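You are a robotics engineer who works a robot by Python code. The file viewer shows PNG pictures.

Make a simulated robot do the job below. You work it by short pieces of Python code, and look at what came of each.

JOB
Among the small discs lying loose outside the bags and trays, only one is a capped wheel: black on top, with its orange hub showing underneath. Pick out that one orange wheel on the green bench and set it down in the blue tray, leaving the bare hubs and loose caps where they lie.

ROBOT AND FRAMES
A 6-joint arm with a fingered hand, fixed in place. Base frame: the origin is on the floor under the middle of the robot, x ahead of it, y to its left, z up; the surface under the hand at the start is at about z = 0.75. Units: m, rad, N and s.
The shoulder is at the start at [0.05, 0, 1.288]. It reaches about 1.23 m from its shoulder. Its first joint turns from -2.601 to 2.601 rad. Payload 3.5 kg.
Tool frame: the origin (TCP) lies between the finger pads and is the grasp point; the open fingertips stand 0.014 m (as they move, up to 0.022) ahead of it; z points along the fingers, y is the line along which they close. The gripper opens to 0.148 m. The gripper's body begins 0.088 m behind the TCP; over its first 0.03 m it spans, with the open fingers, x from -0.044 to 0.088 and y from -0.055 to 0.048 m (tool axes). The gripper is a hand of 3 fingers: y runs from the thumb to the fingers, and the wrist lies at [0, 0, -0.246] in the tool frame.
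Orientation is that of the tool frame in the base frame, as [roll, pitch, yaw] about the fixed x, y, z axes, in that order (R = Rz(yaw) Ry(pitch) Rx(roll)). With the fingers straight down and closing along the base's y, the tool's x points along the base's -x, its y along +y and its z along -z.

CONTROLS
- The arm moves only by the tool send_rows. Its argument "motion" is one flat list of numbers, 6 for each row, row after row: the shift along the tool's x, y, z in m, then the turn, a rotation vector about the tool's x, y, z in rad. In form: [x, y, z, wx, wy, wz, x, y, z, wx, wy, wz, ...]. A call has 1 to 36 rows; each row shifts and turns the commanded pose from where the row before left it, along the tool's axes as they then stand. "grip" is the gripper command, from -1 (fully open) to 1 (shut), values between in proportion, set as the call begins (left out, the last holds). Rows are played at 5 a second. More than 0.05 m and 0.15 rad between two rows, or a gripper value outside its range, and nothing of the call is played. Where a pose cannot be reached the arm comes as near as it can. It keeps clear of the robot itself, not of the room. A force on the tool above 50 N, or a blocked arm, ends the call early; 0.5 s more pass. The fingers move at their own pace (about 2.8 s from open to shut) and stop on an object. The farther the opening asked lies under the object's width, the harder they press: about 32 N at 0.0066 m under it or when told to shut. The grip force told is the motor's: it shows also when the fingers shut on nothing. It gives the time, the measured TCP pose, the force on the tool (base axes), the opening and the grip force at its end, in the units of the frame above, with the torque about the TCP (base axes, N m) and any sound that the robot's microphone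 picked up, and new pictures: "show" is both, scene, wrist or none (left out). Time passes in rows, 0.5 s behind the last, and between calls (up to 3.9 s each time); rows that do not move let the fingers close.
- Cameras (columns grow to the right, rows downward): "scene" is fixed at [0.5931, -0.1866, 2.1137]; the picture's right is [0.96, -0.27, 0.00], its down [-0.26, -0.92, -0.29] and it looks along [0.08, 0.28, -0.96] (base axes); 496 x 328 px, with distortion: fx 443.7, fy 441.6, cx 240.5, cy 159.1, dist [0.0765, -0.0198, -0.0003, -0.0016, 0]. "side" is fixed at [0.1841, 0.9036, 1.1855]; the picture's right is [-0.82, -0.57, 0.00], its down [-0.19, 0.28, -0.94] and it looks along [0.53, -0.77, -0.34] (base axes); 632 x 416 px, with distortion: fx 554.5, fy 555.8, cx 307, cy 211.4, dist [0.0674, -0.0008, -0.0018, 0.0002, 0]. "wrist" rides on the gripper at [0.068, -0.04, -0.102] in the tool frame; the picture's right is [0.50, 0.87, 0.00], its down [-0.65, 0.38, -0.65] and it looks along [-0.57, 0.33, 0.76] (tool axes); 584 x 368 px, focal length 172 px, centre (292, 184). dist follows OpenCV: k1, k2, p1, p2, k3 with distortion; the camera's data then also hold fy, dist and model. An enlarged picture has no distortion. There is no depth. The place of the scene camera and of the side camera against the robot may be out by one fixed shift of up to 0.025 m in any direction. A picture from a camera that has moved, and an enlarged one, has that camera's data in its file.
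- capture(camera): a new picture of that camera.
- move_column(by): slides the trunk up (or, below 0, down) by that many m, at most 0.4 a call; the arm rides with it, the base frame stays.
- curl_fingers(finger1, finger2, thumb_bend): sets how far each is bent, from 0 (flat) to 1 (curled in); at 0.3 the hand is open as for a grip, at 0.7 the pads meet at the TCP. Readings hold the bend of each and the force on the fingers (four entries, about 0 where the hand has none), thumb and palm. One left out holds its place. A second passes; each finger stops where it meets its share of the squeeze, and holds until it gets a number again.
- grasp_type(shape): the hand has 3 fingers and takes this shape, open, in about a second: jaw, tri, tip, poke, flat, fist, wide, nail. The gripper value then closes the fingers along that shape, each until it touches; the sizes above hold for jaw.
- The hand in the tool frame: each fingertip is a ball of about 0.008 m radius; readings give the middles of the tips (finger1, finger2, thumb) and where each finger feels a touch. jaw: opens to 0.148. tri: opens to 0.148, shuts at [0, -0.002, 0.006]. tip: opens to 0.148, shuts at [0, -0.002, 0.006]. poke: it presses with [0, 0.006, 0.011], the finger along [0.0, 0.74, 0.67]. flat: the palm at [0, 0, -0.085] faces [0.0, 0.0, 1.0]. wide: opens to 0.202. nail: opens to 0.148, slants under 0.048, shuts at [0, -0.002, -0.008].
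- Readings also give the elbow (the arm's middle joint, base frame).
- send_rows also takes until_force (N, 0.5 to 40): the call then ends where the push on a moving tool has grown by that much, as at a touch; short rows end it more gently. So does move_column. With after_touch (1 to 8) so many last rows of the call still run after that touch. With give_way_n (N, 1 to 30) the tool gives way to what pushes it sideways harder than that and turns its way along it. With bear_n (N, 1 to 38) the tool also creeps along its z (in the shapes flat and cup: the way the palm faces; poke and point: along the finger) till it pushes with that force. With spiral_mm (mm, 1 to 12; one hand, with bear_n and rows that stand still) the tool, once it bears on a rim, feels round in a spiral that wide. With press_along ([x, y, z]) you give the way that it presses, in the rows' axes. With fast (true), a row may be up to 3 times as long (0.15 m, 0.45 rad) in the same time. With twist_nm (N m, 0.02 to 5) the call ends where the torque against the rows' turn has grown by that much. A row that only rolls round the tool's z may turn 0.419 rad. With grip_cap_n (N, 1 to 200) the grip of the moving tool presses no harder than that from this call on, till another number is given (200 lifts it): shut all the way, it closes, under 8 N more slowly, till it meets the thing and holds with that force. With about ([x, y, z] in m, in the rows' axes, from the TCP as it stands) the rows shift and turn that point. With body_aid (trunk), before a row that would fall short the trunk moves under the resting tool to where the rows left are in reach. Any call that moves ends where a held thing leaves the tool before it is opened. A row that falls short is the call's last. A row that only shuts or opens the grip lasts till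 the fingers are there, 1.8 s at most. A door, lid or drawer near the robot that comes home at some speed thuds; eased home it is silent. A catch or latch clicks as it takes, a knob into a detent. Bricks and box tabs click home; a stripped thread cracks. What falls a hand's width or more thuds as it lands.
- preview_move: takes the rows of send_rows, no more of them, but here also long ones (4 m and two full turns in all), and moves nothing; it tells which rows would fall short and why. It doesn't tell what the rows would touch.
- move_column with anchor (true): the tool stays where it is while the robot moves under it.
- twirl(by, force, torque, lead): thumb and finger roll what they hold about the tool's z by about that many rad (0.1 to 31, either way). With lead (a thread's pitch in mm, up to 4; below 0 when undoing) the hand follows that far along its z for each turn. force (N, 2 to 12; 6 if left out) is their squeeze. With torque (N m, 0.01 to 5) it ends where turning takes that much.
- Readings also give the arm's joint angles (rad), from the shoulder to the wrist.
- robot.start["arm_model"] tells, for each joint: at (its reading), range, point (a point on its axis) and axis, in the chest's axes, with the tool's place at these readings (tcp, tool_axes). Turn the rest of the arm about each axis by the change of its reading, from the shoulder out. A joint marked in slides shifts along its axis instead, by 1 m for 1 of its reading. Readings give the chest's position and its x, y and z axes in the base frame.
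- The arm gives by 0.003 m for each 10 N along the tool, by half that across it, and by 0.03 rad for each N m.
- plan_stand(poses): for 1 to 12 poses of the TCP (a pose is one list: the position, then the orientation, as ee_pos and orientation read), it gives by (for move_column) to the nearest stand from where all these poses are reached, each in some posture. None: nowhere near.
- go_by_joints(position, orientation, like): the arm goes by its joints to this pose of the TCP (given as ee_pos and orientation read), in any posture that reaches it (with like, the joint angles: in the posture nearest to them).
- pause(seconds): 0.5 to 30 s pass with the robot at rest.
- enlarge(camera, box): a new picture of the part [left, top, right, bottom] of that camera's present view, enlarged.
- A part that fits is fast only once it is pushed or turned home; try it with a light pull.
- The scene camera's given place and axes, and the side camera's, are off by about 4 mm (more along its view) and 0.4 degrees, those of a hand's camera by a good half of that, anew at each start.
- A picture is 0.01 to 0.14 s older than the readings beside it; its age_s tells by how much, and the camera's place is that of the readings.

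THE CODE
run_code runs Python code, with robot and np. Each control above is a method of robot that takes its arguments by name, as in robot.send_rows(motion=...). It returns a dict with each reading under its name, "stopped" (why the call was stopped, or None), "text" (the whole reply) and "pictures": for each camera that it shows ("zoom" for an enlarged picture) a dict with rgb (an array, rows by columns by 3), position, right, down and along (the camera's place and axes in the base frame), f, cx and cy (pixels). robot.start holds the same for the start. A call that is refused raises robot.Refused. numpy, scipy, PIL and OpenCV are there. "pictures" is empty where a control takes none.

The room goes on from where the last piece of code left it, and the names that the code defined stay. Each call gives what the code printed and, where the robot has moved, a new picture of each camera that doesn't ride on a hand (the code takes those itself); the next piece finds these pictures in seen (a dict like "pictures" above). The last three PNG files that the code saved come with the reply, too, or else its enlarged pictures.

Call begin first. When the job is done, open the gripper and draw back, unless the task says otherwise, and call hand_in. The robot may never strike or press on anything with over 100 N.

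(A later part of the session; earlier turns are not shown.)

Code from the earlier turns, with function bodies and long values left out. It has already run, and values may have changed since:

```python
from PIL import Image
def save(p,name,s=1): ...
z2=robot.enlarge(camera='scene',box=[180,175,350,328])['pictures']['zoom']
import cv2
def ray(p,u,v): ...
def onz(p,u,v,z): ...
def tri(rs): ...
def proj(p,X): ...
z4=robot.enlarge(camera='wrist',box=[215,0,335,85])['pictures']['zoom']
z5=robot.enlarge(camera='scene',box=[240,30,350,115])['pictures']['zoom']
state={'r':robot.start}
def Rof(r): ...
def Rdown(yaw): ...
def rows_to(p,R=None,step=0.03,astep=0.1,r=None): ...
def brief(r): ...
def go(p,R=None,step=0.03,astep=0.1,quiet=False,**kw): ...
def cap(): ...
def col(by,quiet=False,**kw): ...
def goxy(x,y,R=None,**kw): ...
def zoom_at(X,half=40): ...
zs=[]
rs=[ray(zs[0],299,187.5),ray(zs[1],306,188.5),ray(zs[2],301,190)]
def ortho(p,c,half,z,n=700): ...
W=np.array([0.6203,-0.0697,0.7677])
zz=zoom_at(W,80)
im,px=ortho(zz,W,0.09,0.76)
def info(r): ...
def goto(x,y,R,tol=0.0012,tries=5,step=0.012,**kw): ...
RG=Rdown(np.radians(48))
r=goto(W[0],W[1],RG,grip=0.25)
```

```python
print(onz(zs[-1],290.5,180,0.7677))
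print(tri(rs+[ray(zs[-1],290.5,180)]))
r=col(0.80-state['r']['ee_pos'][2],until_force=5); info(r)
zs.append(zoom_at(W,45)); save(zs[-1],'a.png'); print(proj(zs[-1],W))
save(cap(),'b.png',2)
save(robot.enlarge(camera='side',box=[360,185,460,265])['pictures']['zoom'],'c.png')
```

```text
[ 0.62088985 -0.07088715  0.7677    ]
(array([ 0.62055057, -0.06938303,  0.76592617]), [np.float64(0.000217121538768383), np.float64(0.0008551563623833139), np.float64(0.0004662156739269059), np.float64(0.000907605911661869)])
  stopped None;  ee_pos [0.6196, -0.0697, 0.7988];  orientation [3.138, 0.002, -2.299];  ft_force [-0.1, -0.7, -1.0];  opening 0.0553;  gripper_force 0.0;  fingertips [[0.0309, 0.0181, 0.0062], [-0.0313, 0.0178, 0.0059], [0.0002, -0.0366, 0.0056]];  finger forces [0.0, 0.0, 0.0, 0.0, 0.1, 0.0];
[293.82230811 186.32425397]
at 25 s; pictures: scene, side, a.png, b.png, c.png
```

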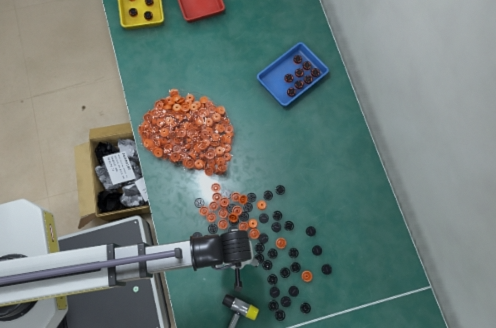

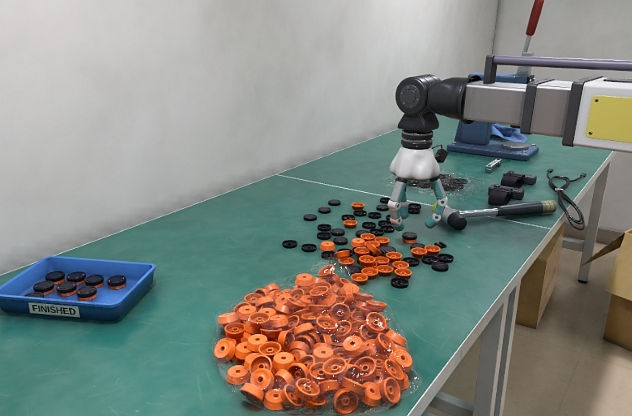

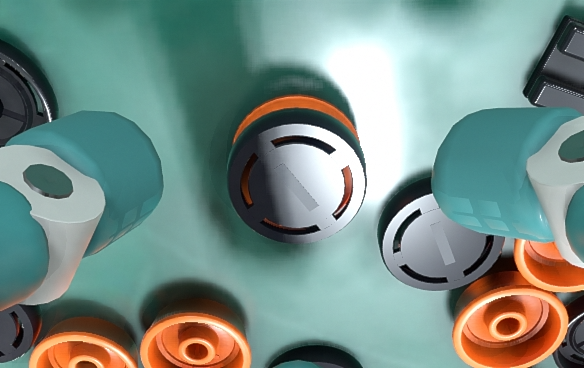

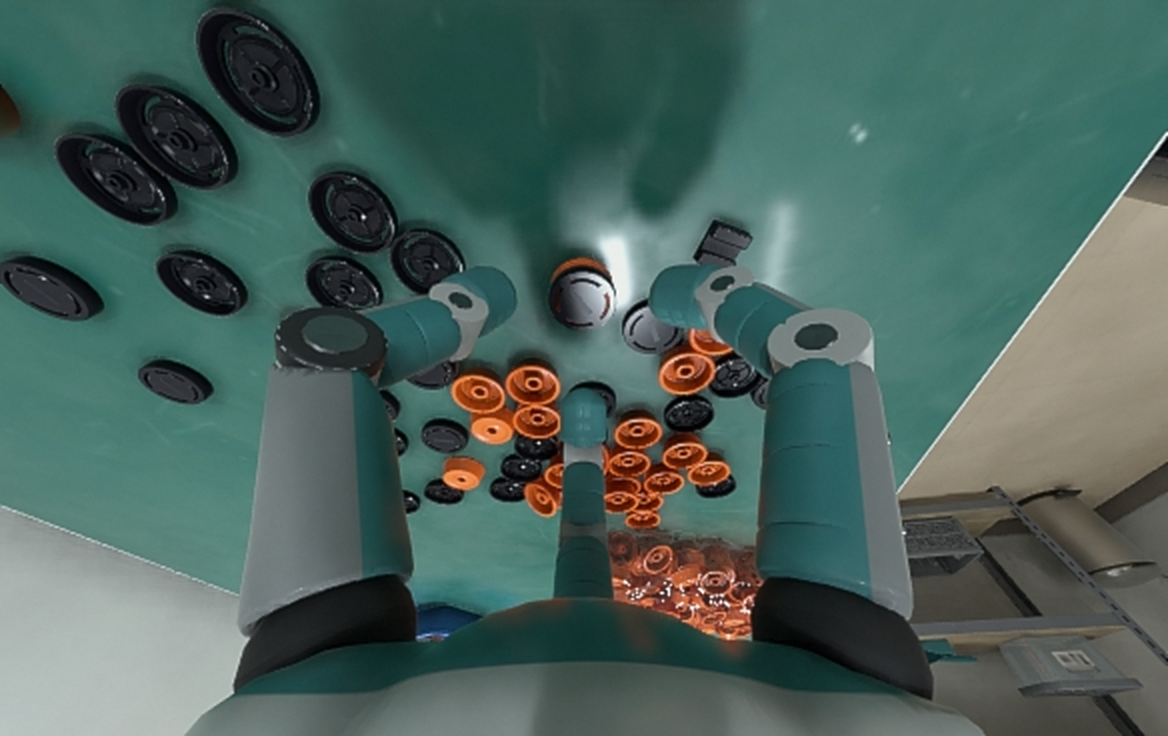

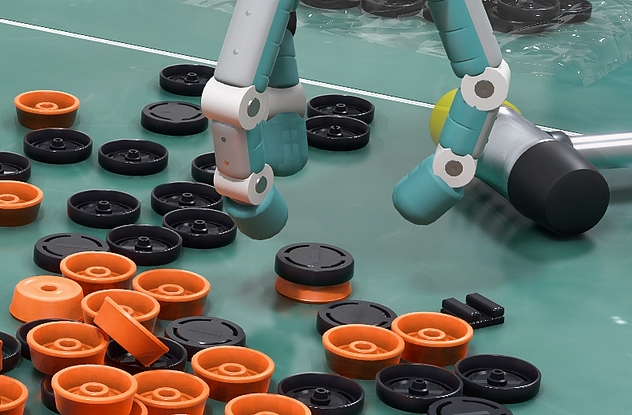

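```python
print(onz(zs[-1],297,187,0.7665))
r=col(0.775-state['r']['ee_pos'][2],until_force=3); info(r)
if not r['stopped']:
    r=col(-0.013,until_force=3); info(r)
print(r['text'])
save(zoom_at(W,55),'a.png')
save(robot.enlarge(camera='side',box=[360,195,460,265])['pictures']['zoom'],'c.png')
```

```text
[ 0.61980974 -0.06870093  0.7665    ]
  stopped None;  ee_pos [0.6208, -0.0694, 0.7748];  orientation [3.138, 0.002, -2.299];  ft_force [0.3, -0.4, 0.4];  opening 0.0553;  gripper_force 0.1;  fingertips [[0.0309, 0.0181, 0.0062], [-0.0313, 0.0178, 0.0059], [0.0002, -0.0366, 0.0056]];  finger forces [0.0, 0.1, 0.0, 0.0, 0.0, 0.1];
  stopped the force on the tool changed by as much as was asked; the commanded pose is now the measured one;  ee_pos [0.619, -0.0699, 0.7652];  orientation [3.138, 0.002, -2.299];  ft_force [1.1, 0.4, 1.7];  opening 0.0556;  gripper_force 0.1;  fingertips [[0.0309, 0.0181, 0.0062], [-0.0304, 0.0169, 0.0059], [0.0002, -0.0366, 0.0056]];  finger forces [0.7, 0.8, 0.0, 0.0, 0.0, 0.0];
   >> touch: [[0.0311, 0.0164, 0.0147], [-0.0301, 0.0168, 0.0143], -]
   >> stopped: the force on the tool changed by as much as was asked; the commanded pose is now the measured one
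time: 28.0
ee_pos: [0.619, -0.0699, 0.7652]
orientation: [3.138, 0.002, -2.299]
ft_force: [1.1, 0.4, 1.7]
wrist_torque: [0.02, 0.03, 0.01]
opening: 0.0556
gripper_force: 0.1
shape: tip
bend: [0.55, 0.55, 0.55]
finger forces: [0.7, 0.8, 0.0, 0.0, 0.0, 0.0]
fingertips: [[0.0309, 0.0181, 0.0062], [-0.0304, 0.0169, 0.0059], [0.0002, -0.0366, 0.0056]]
touch: [[0.0311, 0.0164, 0.0147], [-0.0301, 0.0168, 0.0143], -]
joint angles: [0.124, 0.0, 0.047, 0.087, 0.005, -1.573, -2.538]
elbow: [0.5203, -0.0569, 1.0127]
trunk travel left (down, up): [-0.526, 0.444]
chest position: [0.0009, -0.0006, 1.0105]
chest axes: [[1.0, 0.0, 0.0003], [0.0, 1.0, -0.0001], [-0.0003, 0.0001, 1.0]]
stopped: the force on the tool changed by as much as was asked; the commanded pose is now the measured one
at 28 s; pictures: scene, side, a.png, c.png
```

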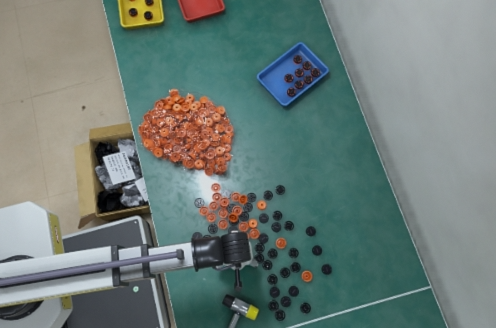

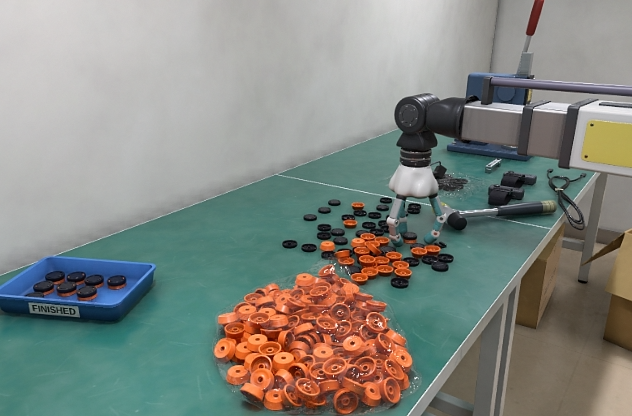

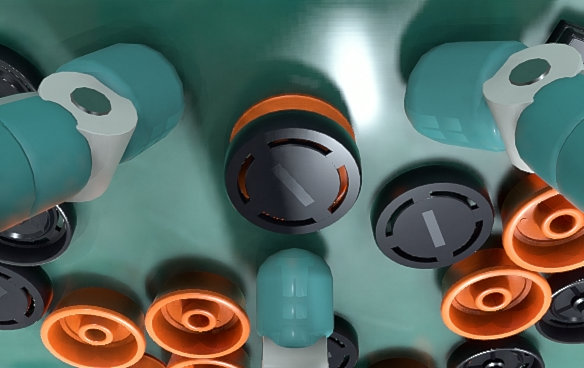

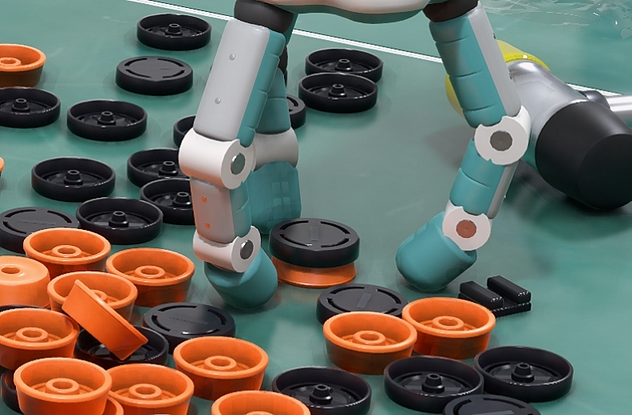

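```python
r=col(0.0012)
r=robot.send_rows(motion=[0]*6*12,grip=1,grip_cap_n=7); state['r']=r; print(r['text'])
save(zoom_at(W,55),'a.png')
save(robot.enlarge(camera='side',box=[360,195,460,265])['pictures']['zoom'],'c.png')
```

```text
stopped None;  ee_pos [0.6211, -0.0701, 0.7664];  orientation [3.138, 0.002, -2.299];  ft_force [-0.5, 0.7, 0.6];  opening 0.0543;  gripper_force 0.1;  fingertips [[0.0309, 0.0181, 0.0062], [-0.0303, 0.0183, 0.0061], [0.0002, -0.0366, 0.0056]];  finger forces [0.0, 0.0, 0.0, 0.1, 0.0, 0.0];
time: 32.1
ee_pos: [0.6211, -0.07, 0.7664]
orientation: [3.138, 0.002, -2.299]
ft_force: [-0.2, 0.6, -0.3]
mean force: [-0.1, -0.05, 0.13]
wrist_torque: [-0.04, 0.0, 0.0]
opening: 0.0259
gripper_force: 6.9
shape: tip
bend: [0.62, 0.63, 0.63]
finger forces: [6.8, 6.8, 0.1, 0.0, 6.7, 0.0]
fingertips: [[0.0206, 0.0111, 0.0064], [-0.018, 0.0103, 0.0062], [0.0001, -0.0186, 0.0062]]
touch: [[0.0145, 0.008, 0.005], [-0.0126, 0.0083, 0.0058], [0.0, -0.0146, 0.0065]]
joint angles: [0.124, 0.0, 0.047, 0.087, 0.005, -1.573, -2.538]
elbow: [0.5223, -0.0586, 1.012]
joints allow a turn about the tool's z of: [5.411, -0.349]
trunk travel left (down, up): [-0.527, 0.443]
chest position: [0.0008, -0.0007, 1.0124]
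chest axes: [[1.0, 0.0, 0.0], [0.0, 1.0, 0.0], [0.0, 0.0, 1.0]]
at 32 s; pictures: scene, side, a.png, c.png
```

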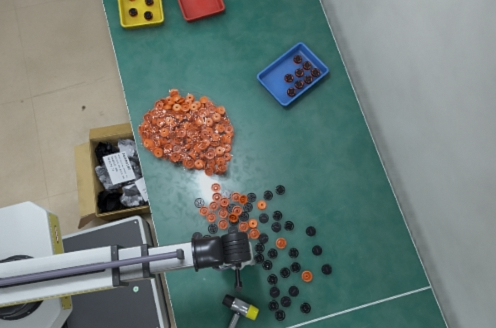

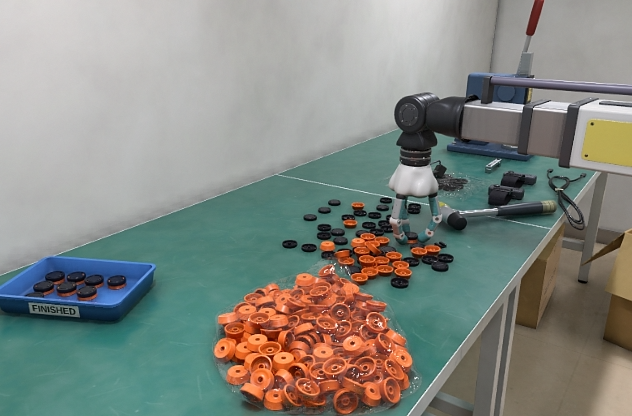

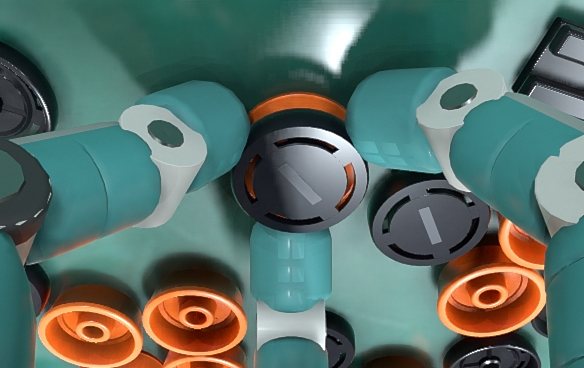

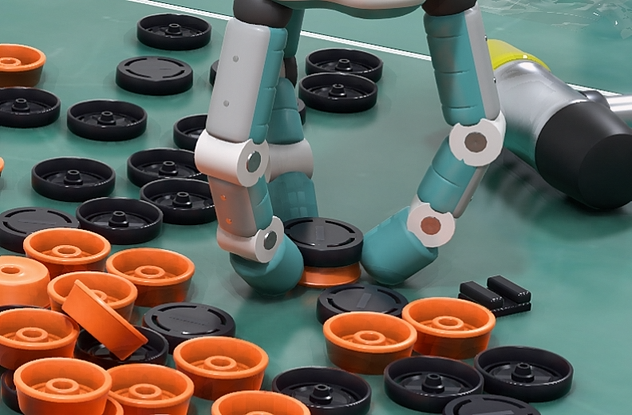

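```python
r=col(0.03,until_force=8); info(r)
save(zoom_at(np.array(r['ee_pos']),55),'a.png')
save(robot.enlarge(camera='side',box=[360,190,460,265])['pictures']['zoom'],'c.png')
```

```text
stopped None;  ee_pos [0.6195, -0.0701, 0.7962];  orientation [3.138, 0.002, -2.299];  ft_force [-0.4, 0.1, -0.5];  opening 0.0259;  gripper_force 7.1;  fingertips [[0.0206, 0.0111, 0.0064], [-0.018, 0.0103, 0.0062], [0.0001, -0.0186, 0.0062]];  finger forces [6.9, 6.8, 0.0, 0.0, 6.6, 0.1];
   >> touch: [[0.0154, 0.0081, 0.0066], [-0.0125, 0.0081, 0.0067], [-0.0007, -0.0136, 0.0066]]
at 35 s; pictures: scene, side, a.png, c.png
```

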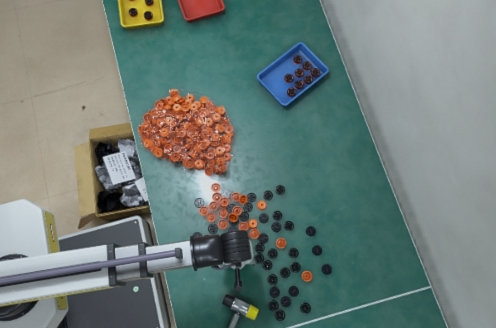

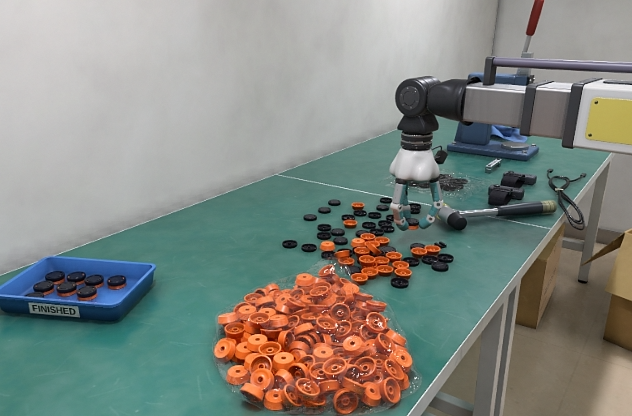

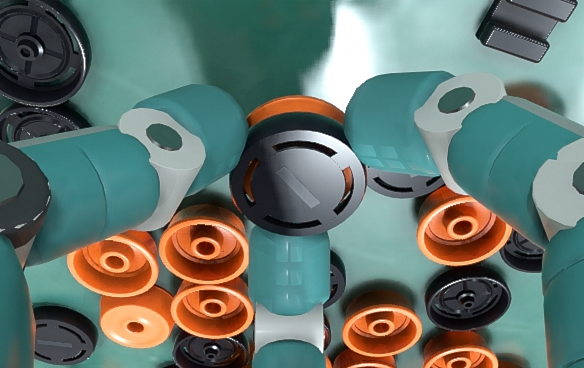

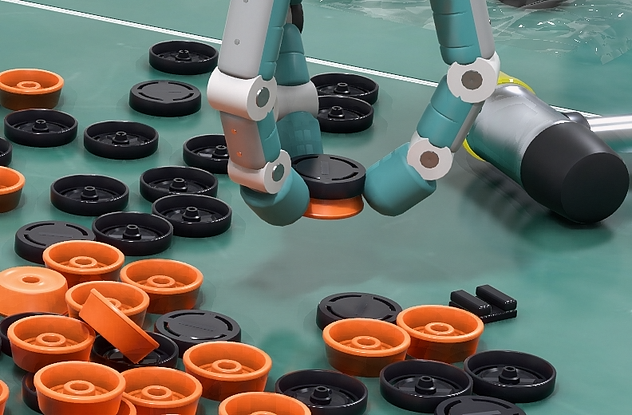

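```python
r=col(0.11); info(r)
off=W-onz(z2,187,171,W[2]); print(off)
for n,(u,v,z) in dict(c1=(268,46,.785),c2=(377,152,.785),c3=(207,291,.785),c4=(102,178,.785),w1=(258,110,.77),w2=(225,181,.77),w3=(236,234,.77),free=(180,185,.753)).items():
    print(n,(onz(z5,u,v,z)+off).round(4))
```

```text
stopped None;  ee_pos [0.6206, -0.0693, 0.9065];  orientation [3.138, 0.002, -2.299];  ft_force [0.2, 0.1, 0.2];  opening 0.0264;  gripper_force 7.1;  fingertips [[0.019, 0.0107, 0.0057], [-0.018, 0.0103, 0.0062], [0.0001, -0.0186, 0.0062]];  finger forces [7.1, 6.8, 0.0, 0.0, 6.4, 0.1];
   >> touch: [[0.0139, 0.0087, 0.0063], [-0.0129, 0.0081, 0.0068], [-0.0003, -0.0129, 0.0063]]
[0.01126365 0.01344744 0.        ]
c1 [1.0171 0.5534 0.785 ]
c2 [1.0764 0.4284 0.785 ]
c3 [0.8953 0.3432 0.785 ]
c4 [0.8391 0.4688 0.785 ]
w1 [0.9936 0.5028 0.77  ]
w2 [0.9446 0.4443 0.77  ]
w3 [0.9386 0.3933 0.77  ]
free [0.9094 0.4591 0.753 ]
at 36 s; pictures: scene, side
```

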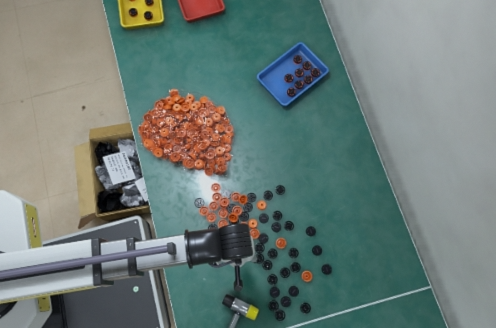

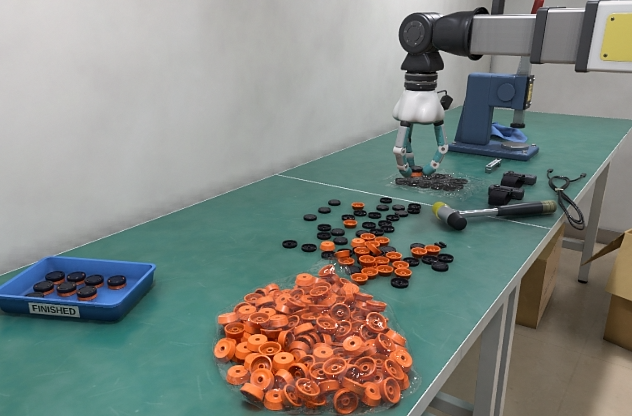

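```python
m=rows_to([0.89,0.44,state['r']['ee_pos'][2]],RG,0.018)
print(len(m)//6, robot.preview_move(motion=m)['text'])
r=goto(0.89,0.44,RG,step=0.018,tol=0.003)
print(r['text'])
t0=cap(); save(t0,'a.png',2)
t1=zoom_at([0.92,0.45,0.76],90); save(t1,'b.png',1.5)
```

```text
33 would fall short: row 16 (row 16: the arm can't take that pose from this posture; short by 0.019 m and 0.0 rad; no clear posture reaches the last pose from here; with body_aid the robot looks for a place from which the rows are in reach)
fingertips at the last pose, as now bent (base frame): [[0.868, 0.432, 0.902], [0.893, 0.459, 0.902], [0.903, 0.426, 0.902]]
0 [0.7693, 0.2141, 0.9065] [3.138, 0.0, -2.299] err 0.2561 0.006 None 0.0249
   >> touch: [[0.0157, 0.008, 0.0065], [-0.0127, 0.0089, 0.0057], [-0.0002, -0.0139, 0.0062]]
   >> out of reach, approached as far as the arm can: row 19 (row 19: the arm can't take that pose from this posture; short by 0.01 m and 0.0 rad)
1 [0.8235, 0.3137, 0.9059] [3.138, 0.0, -2.299] err 0.1427 0.006 None 0.025
   >> touch: [[0.015, 0.008, 0.006], [-0.0125, 0.0083, 0.0063], [0.0006, -0.0138, 0.0058]]
   >> out of reach, approached as far as the arm can: row 7 (row 7: the arm can't take that pose from this posture; short by 0.009 m and 0.0 rad)
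2 [0.8906, 0.4389, 0.907] [-3.138, 0.005, -2.305] err 0.0013 0.006 None 0.0246
   >> touch: [[0.0152, 0.008, 0.0061], [-0.0131, 0.0088, 0.006], [-0.0003, -0.0134, 0.0066]]
time: 44.5
ee_pos: [0.8906, 0.4389, 0.907]
orientation: [-3.138, 0.005, -2.305]
ft_force: [0.2, -0.1, -0.1]
wrist_torque: [0.02, 0.0, 0.04]
opening: 0.0246
gripper_force: 7.2
shape: tip
bend: [0.62, 0.63, 0.64]
finger forces: [7.4, 5.5, 0.0, 0.0, 6.4, 0.0]
fingertips: [[0.019, 0.0107, 0.0057], [-0.0179, 0.0112, 0.0066], [0.0001, -0.0186, 0.0062]]
touch: [[0.0152, 0.008, 0.0061], [-0.0131, 0.0088, 0.006], [-0.0003, -0.0134, 0.0066]]
joint angles: [-0.482, 0.0, 0.236, 0.269, -0.003, -1.566, -1.925]
elbow: [0.7969, 0.3927, 1.1527]
joints allow a turn about the tool's z of: [4.887, -1.047]
trunk travel left (down, up): [-0.667, 0.303]
chest position: [-0.0002, 0.0002, 1.1511]
chest axes: [[1.0, 0.0, 0.0], [0.0, 1.0, 0.0], [0.0, 0.0, 1.0]]
at 45 s; pictures: scene, side, a.png, b.png
```

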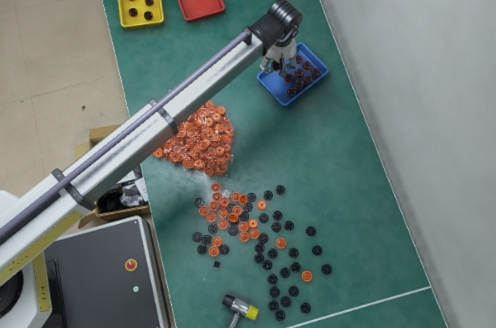

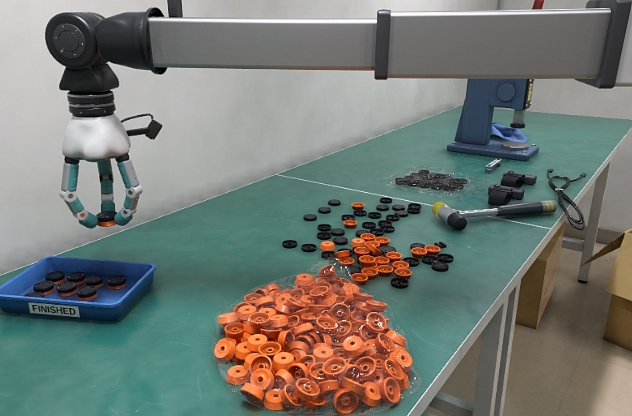

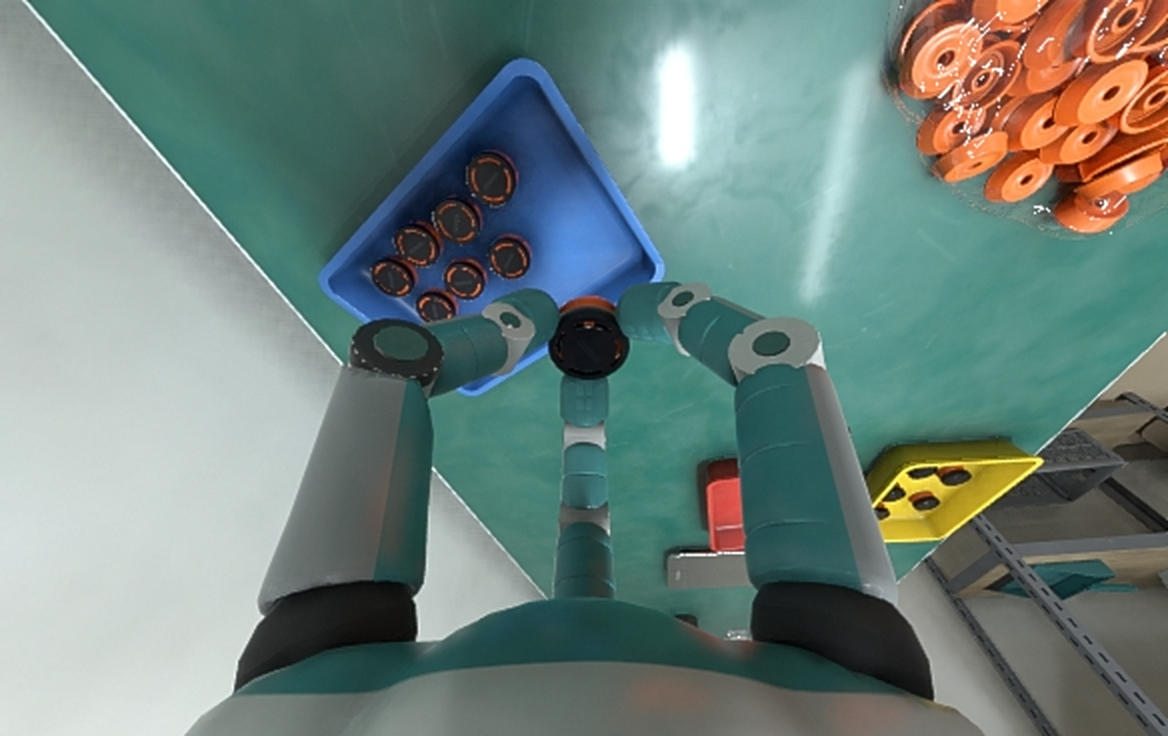

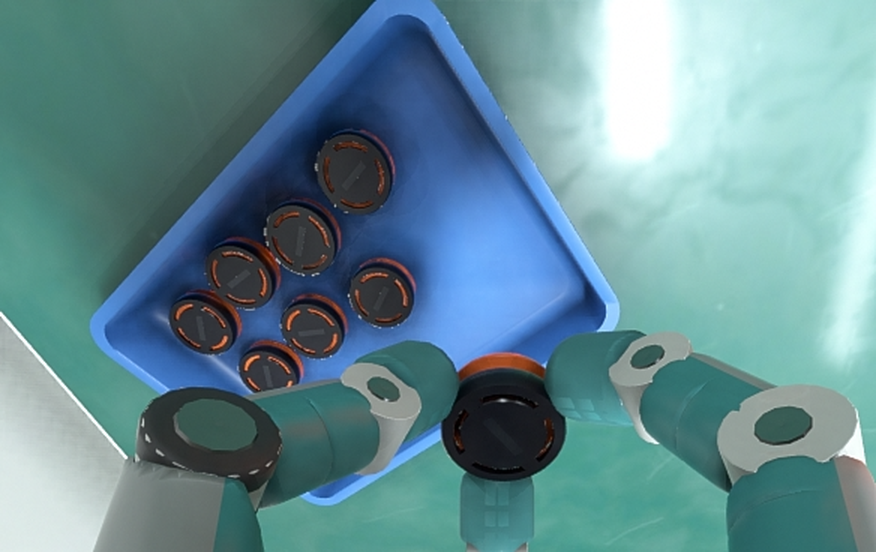

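```python
def sray(u,v):
    o,d=ray(z5,u,v); return o+off,d
for n,(a,b) in dict(c2=((377,152),(320/2,279/2)),c3=((207,291),(523/2,59/2)),c4=((102,178),(664/2,272/2)),c1=((268,46),(468/2,395/2)),w2=((225,181),(509/2,258/2)),w3=((236,234),(490/2,179/2))).items():
    print(n,tri([sray(*a),ray(t0,*b)]), onz(t0,*b,0.785 if n[0]=='c' else 0.77))
im,px=ortho(t1,[0.92,0.45],0.12,0.77)
im2,_=ortho(t1,[0.92,0.45],0.12,0.785)
for I in (im,im2):
    for x in np.arange(0.82,1.03,0.02):
        for y in np.arange(0.35,0.56,0.02):
            cv2.circle(I,px(x,y),2,(255,255,0),-1)
    cv2.circle(I,px(0.9,0.45),6,(255,0,0),-1)
Image.fromarray(np.hstack([im,im2])).save('a.png')
save(robot.enlarge(camera='side',box=[0,180,190,330])['pictures']['zoom'],'c.png',1.5)
```

```text
c2 (array([1.07643466, 0.42880464, 0.78577407]), [np.float64(0.0006908091024672523), np.float64(0.0006908091024671927)]) [1.0775982  0.42973816 0.785     ]
c3 (array([0.90104839, 0.34984842, 0.76719418]), [np.float64(0.001841858704804902), np.float64(0.001841858704804851)]) [0.90053002 0.35030889 0.785     ]
c4 (array([0.84034637, 0.4739267 , 0.78065896]), [np.float64(0.0027547087249710244), np.float64(0.002754708724971162)]) [0.84100463 0.47478452 0.785     ]
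c1 (array([1.01145092, 0.54244612, 0.8042781 ]), [np.float64(0.0005400081792274117), np.float64(0.0005400081792273878)]) [1.02506372 0.55916424 0.785     ]
w2 (array([0.95055679, 0.45355908, 0.75289954]), [np.float64(0.0019412938933583716), np.float64(0.001941293893358508)]) [0.94680254 0.44856761 0.77      ]
w3 (array([0.94373164, 0.40019098, 0.75452363]), [np.float64(0.0012528322217756436), np.float64(0.0012528322217756726)]) [0.9405092  0.39800855 0.77      ]
at 45 s; pictures: a.png, c.png
```

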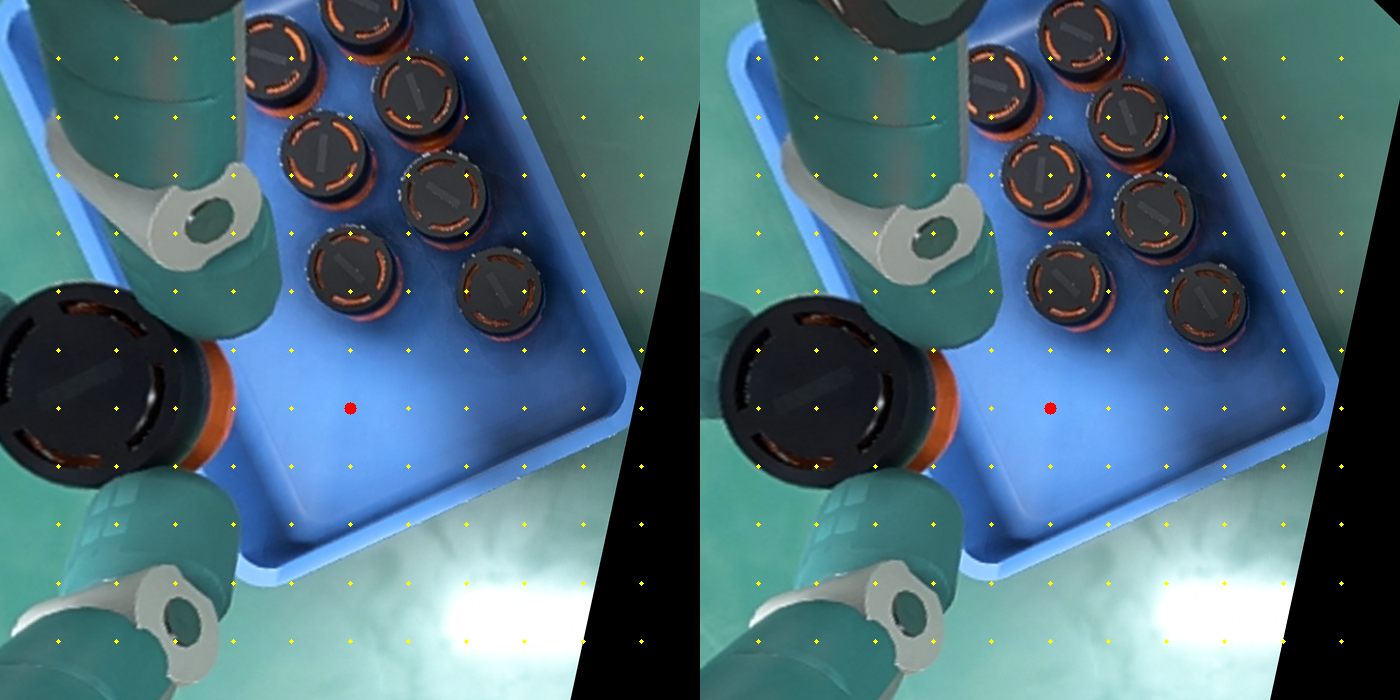

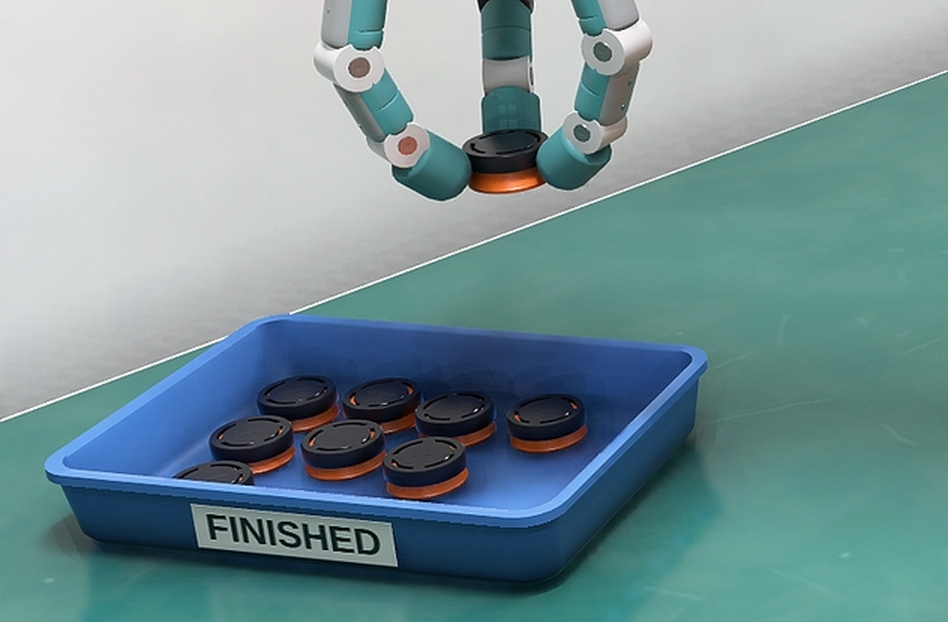

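```python
r=state['r'];Rt=Rof(r);pt=np.array(r['ee_pos'])
def toolray(p,u,v):
    o,d=ray(p,u,v); return Rt.inv().apply(o-pt),Rt.inv().apply(d)
for hw in (0.007,0.009):
  for n,(u,v) in dict(dist=(510,320),mid=(402,343),distout=(490,345),midout=(350,360)).items():
    o,d=toolray(t0,u/2,v/2); print(hw,n,(o+d*(hw-o[0])/d[0]).round(4))
# tray in ortho pictures (right one at z .785): inner rim lines
def unpx(c,rw,cc=(0.92,0.45),half=0.12,n=700): return np.array([cc[0]+half-rw*2*half/(n-1),cc[1]+half-c*2*half/(n-1)])
A=unpx(1010-700,560);B=unpx(1310-700,422);C_=unpx(960-700,545);D=unpx(745-700,70);E=unpx(1322-700,380);F=unpx(1150-700,5)
print(A,B,C_,D,E,F)
wh=[unpx(349,270),unpx(500,292),unpx(442,196),unpx(323,153),unpx(415,95),unpx(270,60),np.array([0.996,0.507])]
print(np.round(wh,4))
```

```text
0.007 dist [ 0.007  -0.0291 -0.0082]
0.007 mid [ 0.007  -0.0515 -0.0354]
0.007 distout [ 0.007  -0.0324 -0.0235]
0.007 midout [ 0.007  -0.058  -0.0456]
0.009 dist [ 0.009  -0.0294 -0.0111]
0.009 mid [ 0.009  -0.0511 -0.0375]
0.009 distout [ 0.009  -0.0326 -0.0259]
0.009 midout [ 0.009  -0.0574 -0.0473]
[0.84772532 0.46356223] [0.8951073  0.36055794] [0.85287554 0.48072961] [1.01596567 0.55454936] [0.9095279  0.35643777] [1.03828326 0.41549356]
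[[0.9473 0.4502]
 [0.9397 0.3983]
 [0.9727 0.4182]
 [0.9875 0.4591]
 [1.0074 0.4275]
 [1.0194 0.4773]
 [0.996  0.507 ]]
at 45 s; pictures: none, as the robot has not moved
```

```python
def line(P,Q,inside):
    t=(Q-P)/np.linalg.norm(Q-P); n=np.array([-t[1],t[0]])
    if (inside-P)@n<0:n=-n
    return P,n
Cc=np.array([0.96,0.452])
walls=[line(A,B,Cc),line(C_,D,Cc),line(E,F,Cc)]
floor=0.753
def fpts(op):
    k=np.array([[0.021+op,0.009],[0.036+op,0.024],[0.056+op*0.8,0.052]])
    return np.vstack([np.linspace(k[0],k[1],5),np.linspace(k[1],k[2],8)])
FP=np.vstack([fpts(0),fpts(0.005)])
whA=np.array(wh)
def clear(P,yaw):
    cs=[]
    pts=np.vstack([np.c_[P[0]+FP[:,0]*np.cos(a),P[1]+FP[:,0]*np.sin(a),FP[:,1]] for a in np.radians([30,150,270])+yaw])
    for P0,n in walls:
        s=(pts[:,:2]-P0)@n; h=pts[:,2]
        wall_s=0.007*np.clip(1-h/0.033,0,1)
        dz=np.clip(h-0.033,0,None)
        cs.append((np.sign(s-wall_s).clip(0,1)*0+np.hypot(np.clip(s-wall_s,0,None),dz)).min()-0.010)
        cs.append((P-P0)@n-0.007-0.0155)
    d=np.linalg.norm(pts[:,None,:2]-whA[None],axis=2)-0.016
    cs.append(np.hypot(d.clip(0),np.clip(pts[:,2:3]-0.017,0,None)).min()-0.010)
    cs.append(np.linalg.norm(whA-P,axis=1).min()-0.032)
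    return min(cs),cs
res=[]
for x in np.arange(0.88,0.97,0.002):
    for y in np.arange(0.40,0.51,0.002):
        for yw in range(-50,70,5):
            res.append((clear(np.array([x,y]),np.radians(yw))[0],x,y,yw))
res.sort(reverse=True)
for q in res[:12]: print(np.round(q,4))
for yw in range(-50,70,10): print(np.round(max(q for q in res if q[3]==yw),4))
```

```text
[3.9e-03 9.1e-01 4.6e-01 2.0e+01]
[3.60e-03 9.08e-01 4.56e-01 1.50e+01]
[3.40e-03 9.10e-01 4.58e-01 1.50e+01]
[3.20e-03 9.10e-01 4.62e-01 2.00e+01]
[3.20e-03 9.12e-01 4.62e-01 2.00e+01]
[3.00e-03 9.12e-01 4.60e-01 2.00e+01]
[2.80e-03 9.10e-01 4.62e-01 2.50e+01]
[2.70e-03 9.08e-01 4.60e-01 2.00e+01]
[2.70e-03 9.14e-01 4.60e-01 1.50e+01]
[2.70e-03 9.08e-01 4.54e-01 1.50e+01]
[2.60e-03 9.08e-01 4.58e-01 1.50e+01]
[2.50e-03 9.12e-01 4.58e-01 1.50e+01]
[-4.50e-03  9.18e-01  4.38e-01 -5.00e+01]
[-4.60e-03  9.16e-01  4.34e-01 -4.00e+01]
[-3.80e-03  9.16e-01  4.28e-01 -3.00e+01]
[-2.00e-03  9.14e-01  4.20e-01 -2.00e+01]
[-1.80e-03  9.10e-01  4.14e-01 -1.00e+01]
[-0.0015  0.896   0.446   0.    ]
[2.20e-03 9.06e-01 4.54e-01 1.00e+01]
[3.9e-03 9.1e-01 4.6e-01 2.0e+01]
[7.00e-04 9.12e-01 4.58e-01 3.00e+01]
[-1.60e-03  9.14e-01  4.52e-01  4.00e+01]
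[-2.70e-03  9.18e-01  4.44e-01  5.00e+01]
[-4.10e-03  9.18e-01  4.40e-01  6.00e+01]
at 45 s; pictures: none, as the robot has not moved
```

```python
np.set_printoptions(suppress=True)
RP=Rdown(np.radians(18))
r=goto(0.9095,0.459,RP,step=0.008,tol=0.001)
r=col(0.812-r['ee_pos'][2],until_force=3); info(r)
t2=cap(); save(t2,'a.png',2)
t3=zoom_at([0.91,0.459,0.77],100)
im,px=ortho(t3,[0.92,0.45],0.12,0.77); im2,_=ortho(t3,[0.92,0.45],0.12,0.785)
for I in (im,im2):
    for q in wh: cv2.circle(I,px(*q),45,(255,255,0),1)
    for P1,P2 in ((A,B),(C_,D),(E,F)): cv2.line(I,px(*P1),px(*P2),(255,255,0),1)
    cv2.circle(I,px(*r['ee_pos'][:2]),45,(255,0,0),1)
Image.fromarray(np.hstack([im,im2])).save('b.png')
save(robot.enlarge(camera='side',box=[0,200,190,330])['pictures']['zoom'],'c.png',1.5)
```

```text
0 [0.9014, 0.451, 0.907] [-3.135, 0.004, -2.611] err 0.0114 0.217 None 0.0246
   >> touch: [[0.0156, 0.0083, 0.0065], [-0.0129, 0.0089, 0.0061], [0.0007, -0.0124, 0.0065]]
   >> out of reach, approached as far as the arm can: row 4 (row 4: joint 2 at its end (1 is at the shoulder); short by 0.004 m and 0.035 rad)
1 [0.9092, 0.4577, 0.9059] [3.141, -0.006, -2.832] err 0.0013 0.008 None 0.0247
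   >> touch: [[0.014, 0.0081, 0.0064], [-0.0136, 0.0083, 0.006], [0.0, -0.0129, 0.0065]]
2 [0.9089, 0.4603, 0.9071] [3.134, -0.001, -2.822] err 0.0014 0.009 None 0.0247
   >> touch: [[0.0135, 0.0082, 0.006], [-0.0131, 0.0085, 0.0062], [-0.0002, -0.0132, 0.0063]]
3 [0.9098, 0.4565, 0.9066] [-3.137, 0.003, -2.83] err 0.0025 0.006 None 0.0247
   >> touch: [[0.0149, 0.0074, 0.0063], [-0.0125, 0.0094, 0.006], [-0.0008, -0.0133, 0.0063]]
4 [0.9103, 0.4607, 0.9064] [-3.137, 0.001, -2.83] err 0.0019 0.005 None 0.0247
   >> touch: [[0.0152, 0.009, 0.0058], [-0.0129, 0.0093, 0.0057], [0.0003, -0.0131, 0.0059]]
  stopped None;  ee_pos [0.911, 0.4603, 0.8128];  orientation [-3.137, 0.001, -2.83];  ft_force [0.3, -0.3, -1.0];  opening 0.026;  gripper_force 6.8;  fingertips [[0.0187, 0.0117, 0.0062], [-0.0179, 0.0109, 0.0057], [0.0001, -0.0186, 0.0062]];  finger forces [7.2, 6.6, 0.0, 0.0, 6.4, 0.1];
   >> touch: [[0.0143, 0.009, 0.0057], [-0.0128, 0.0091, 0.0064], [0.0009, -0.0126, 0.0062]]
at 55 s; pictures: scene, side, a.png, b.png, c.png
```

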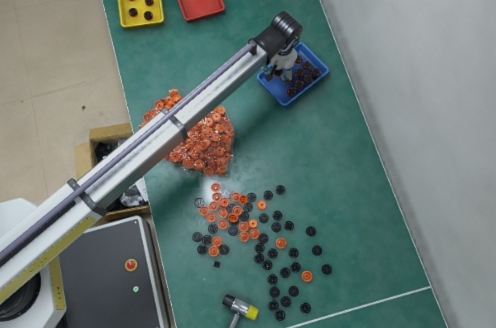

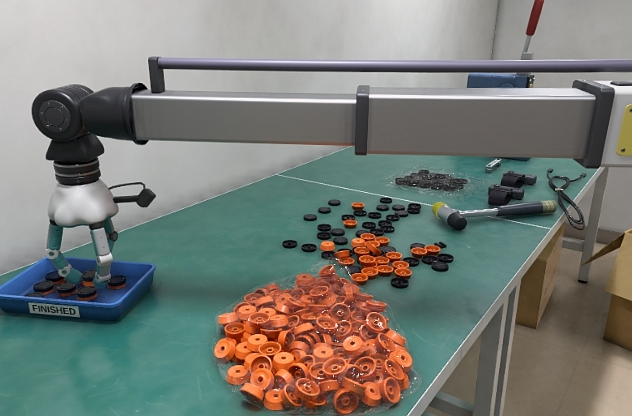

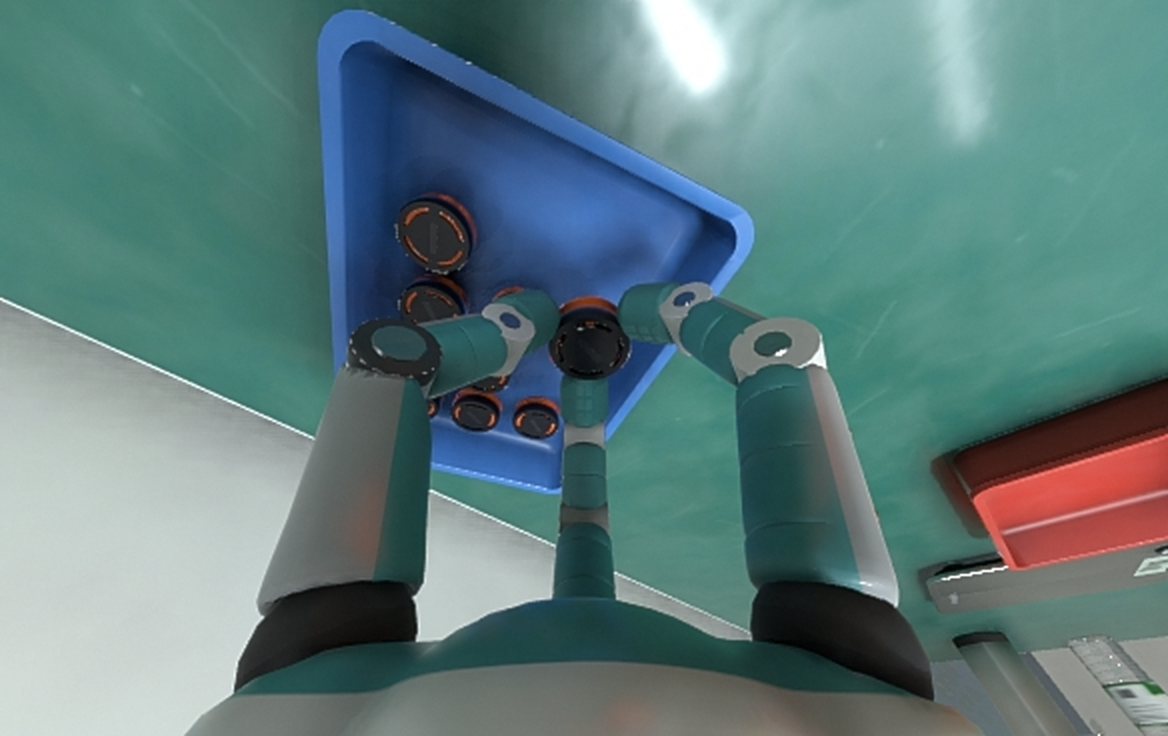

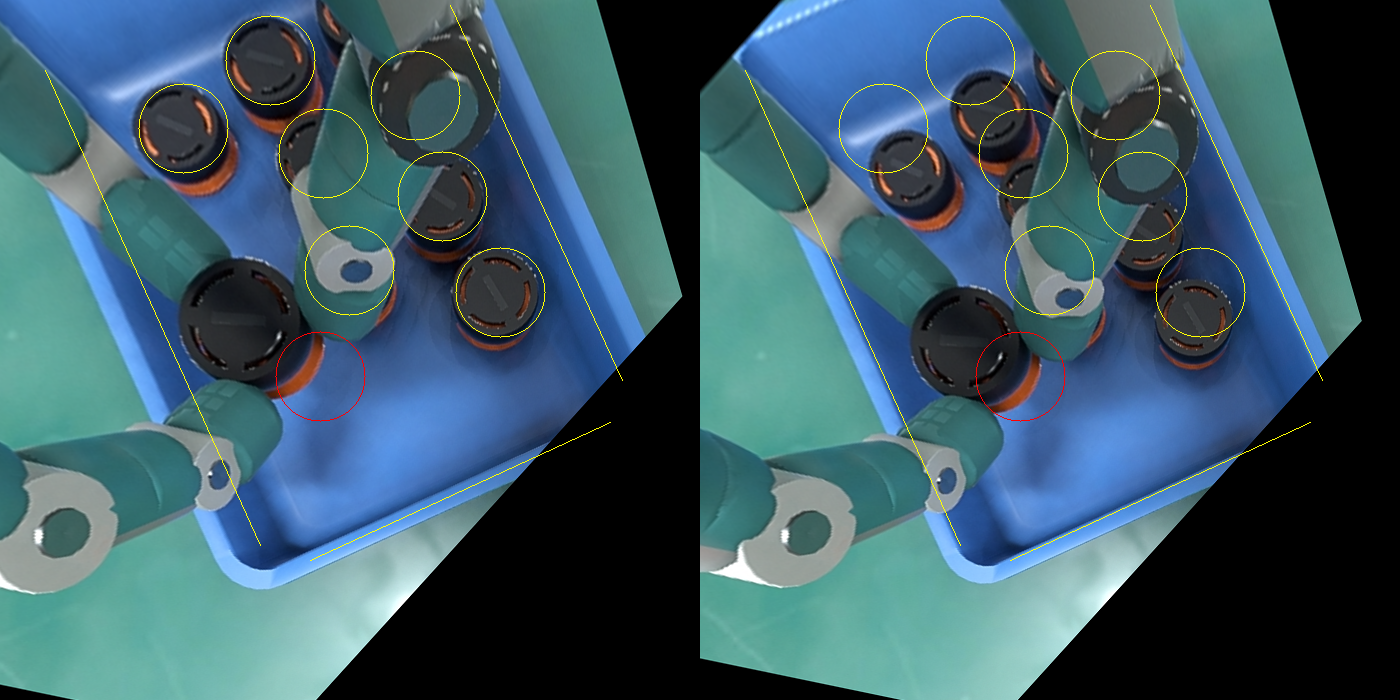

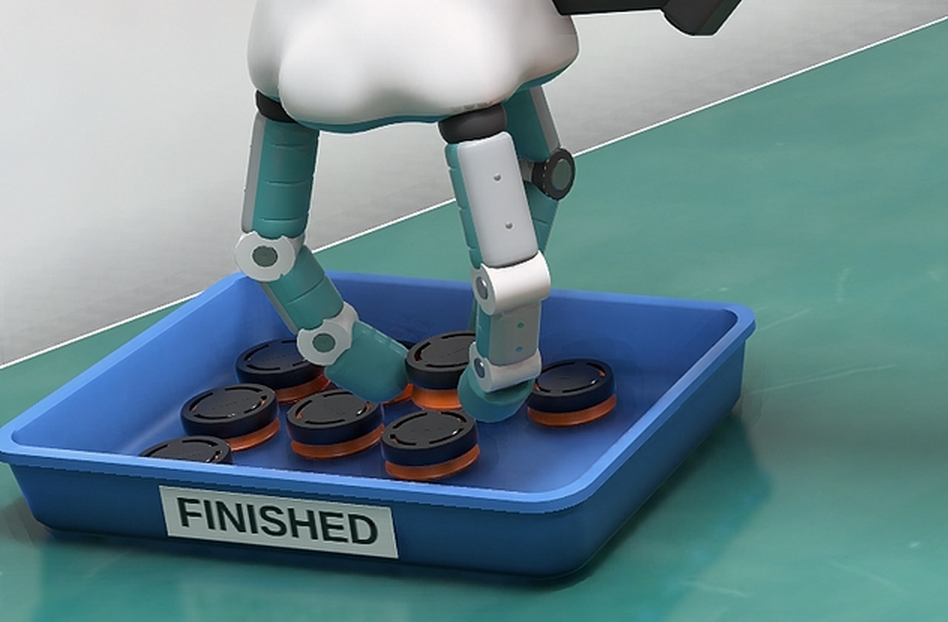

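```python
r=col(0.780-state['r']['ee_pos'][2],until_force=2.5); info(r)
save(cap(),'a.png',2)
save(robot.enlarge(camera='side',box=[0,220,170,330])['pictures']['zoom'],'c.png',1.5)
```

```text
stopped None;  ee_pos [0.9104, 0.4615, 0.7786];  orientation [-3.137, 0.001, -2.83];  ft_force [0.0, 0.2, 0.0];  opening 0.0267;  gripper_force 7.1;  fingertips [[0.0201, 0.0115, 0.0056], [-0.0179, 0.0109, 0.0057], [0.0005, -0.0188, 0.0048]];  finger forces [7.2, 6.0, 0.1, 0.0, 5.8, 0.0];
   >> touch: [[0.0151, 0.0074, 0.0057], [-0.0136, 0.0094, 0.006], [0.0012, -0.0139, 0.0061]]
at 58 s; pictures: scene, side, a.png, c.png
```

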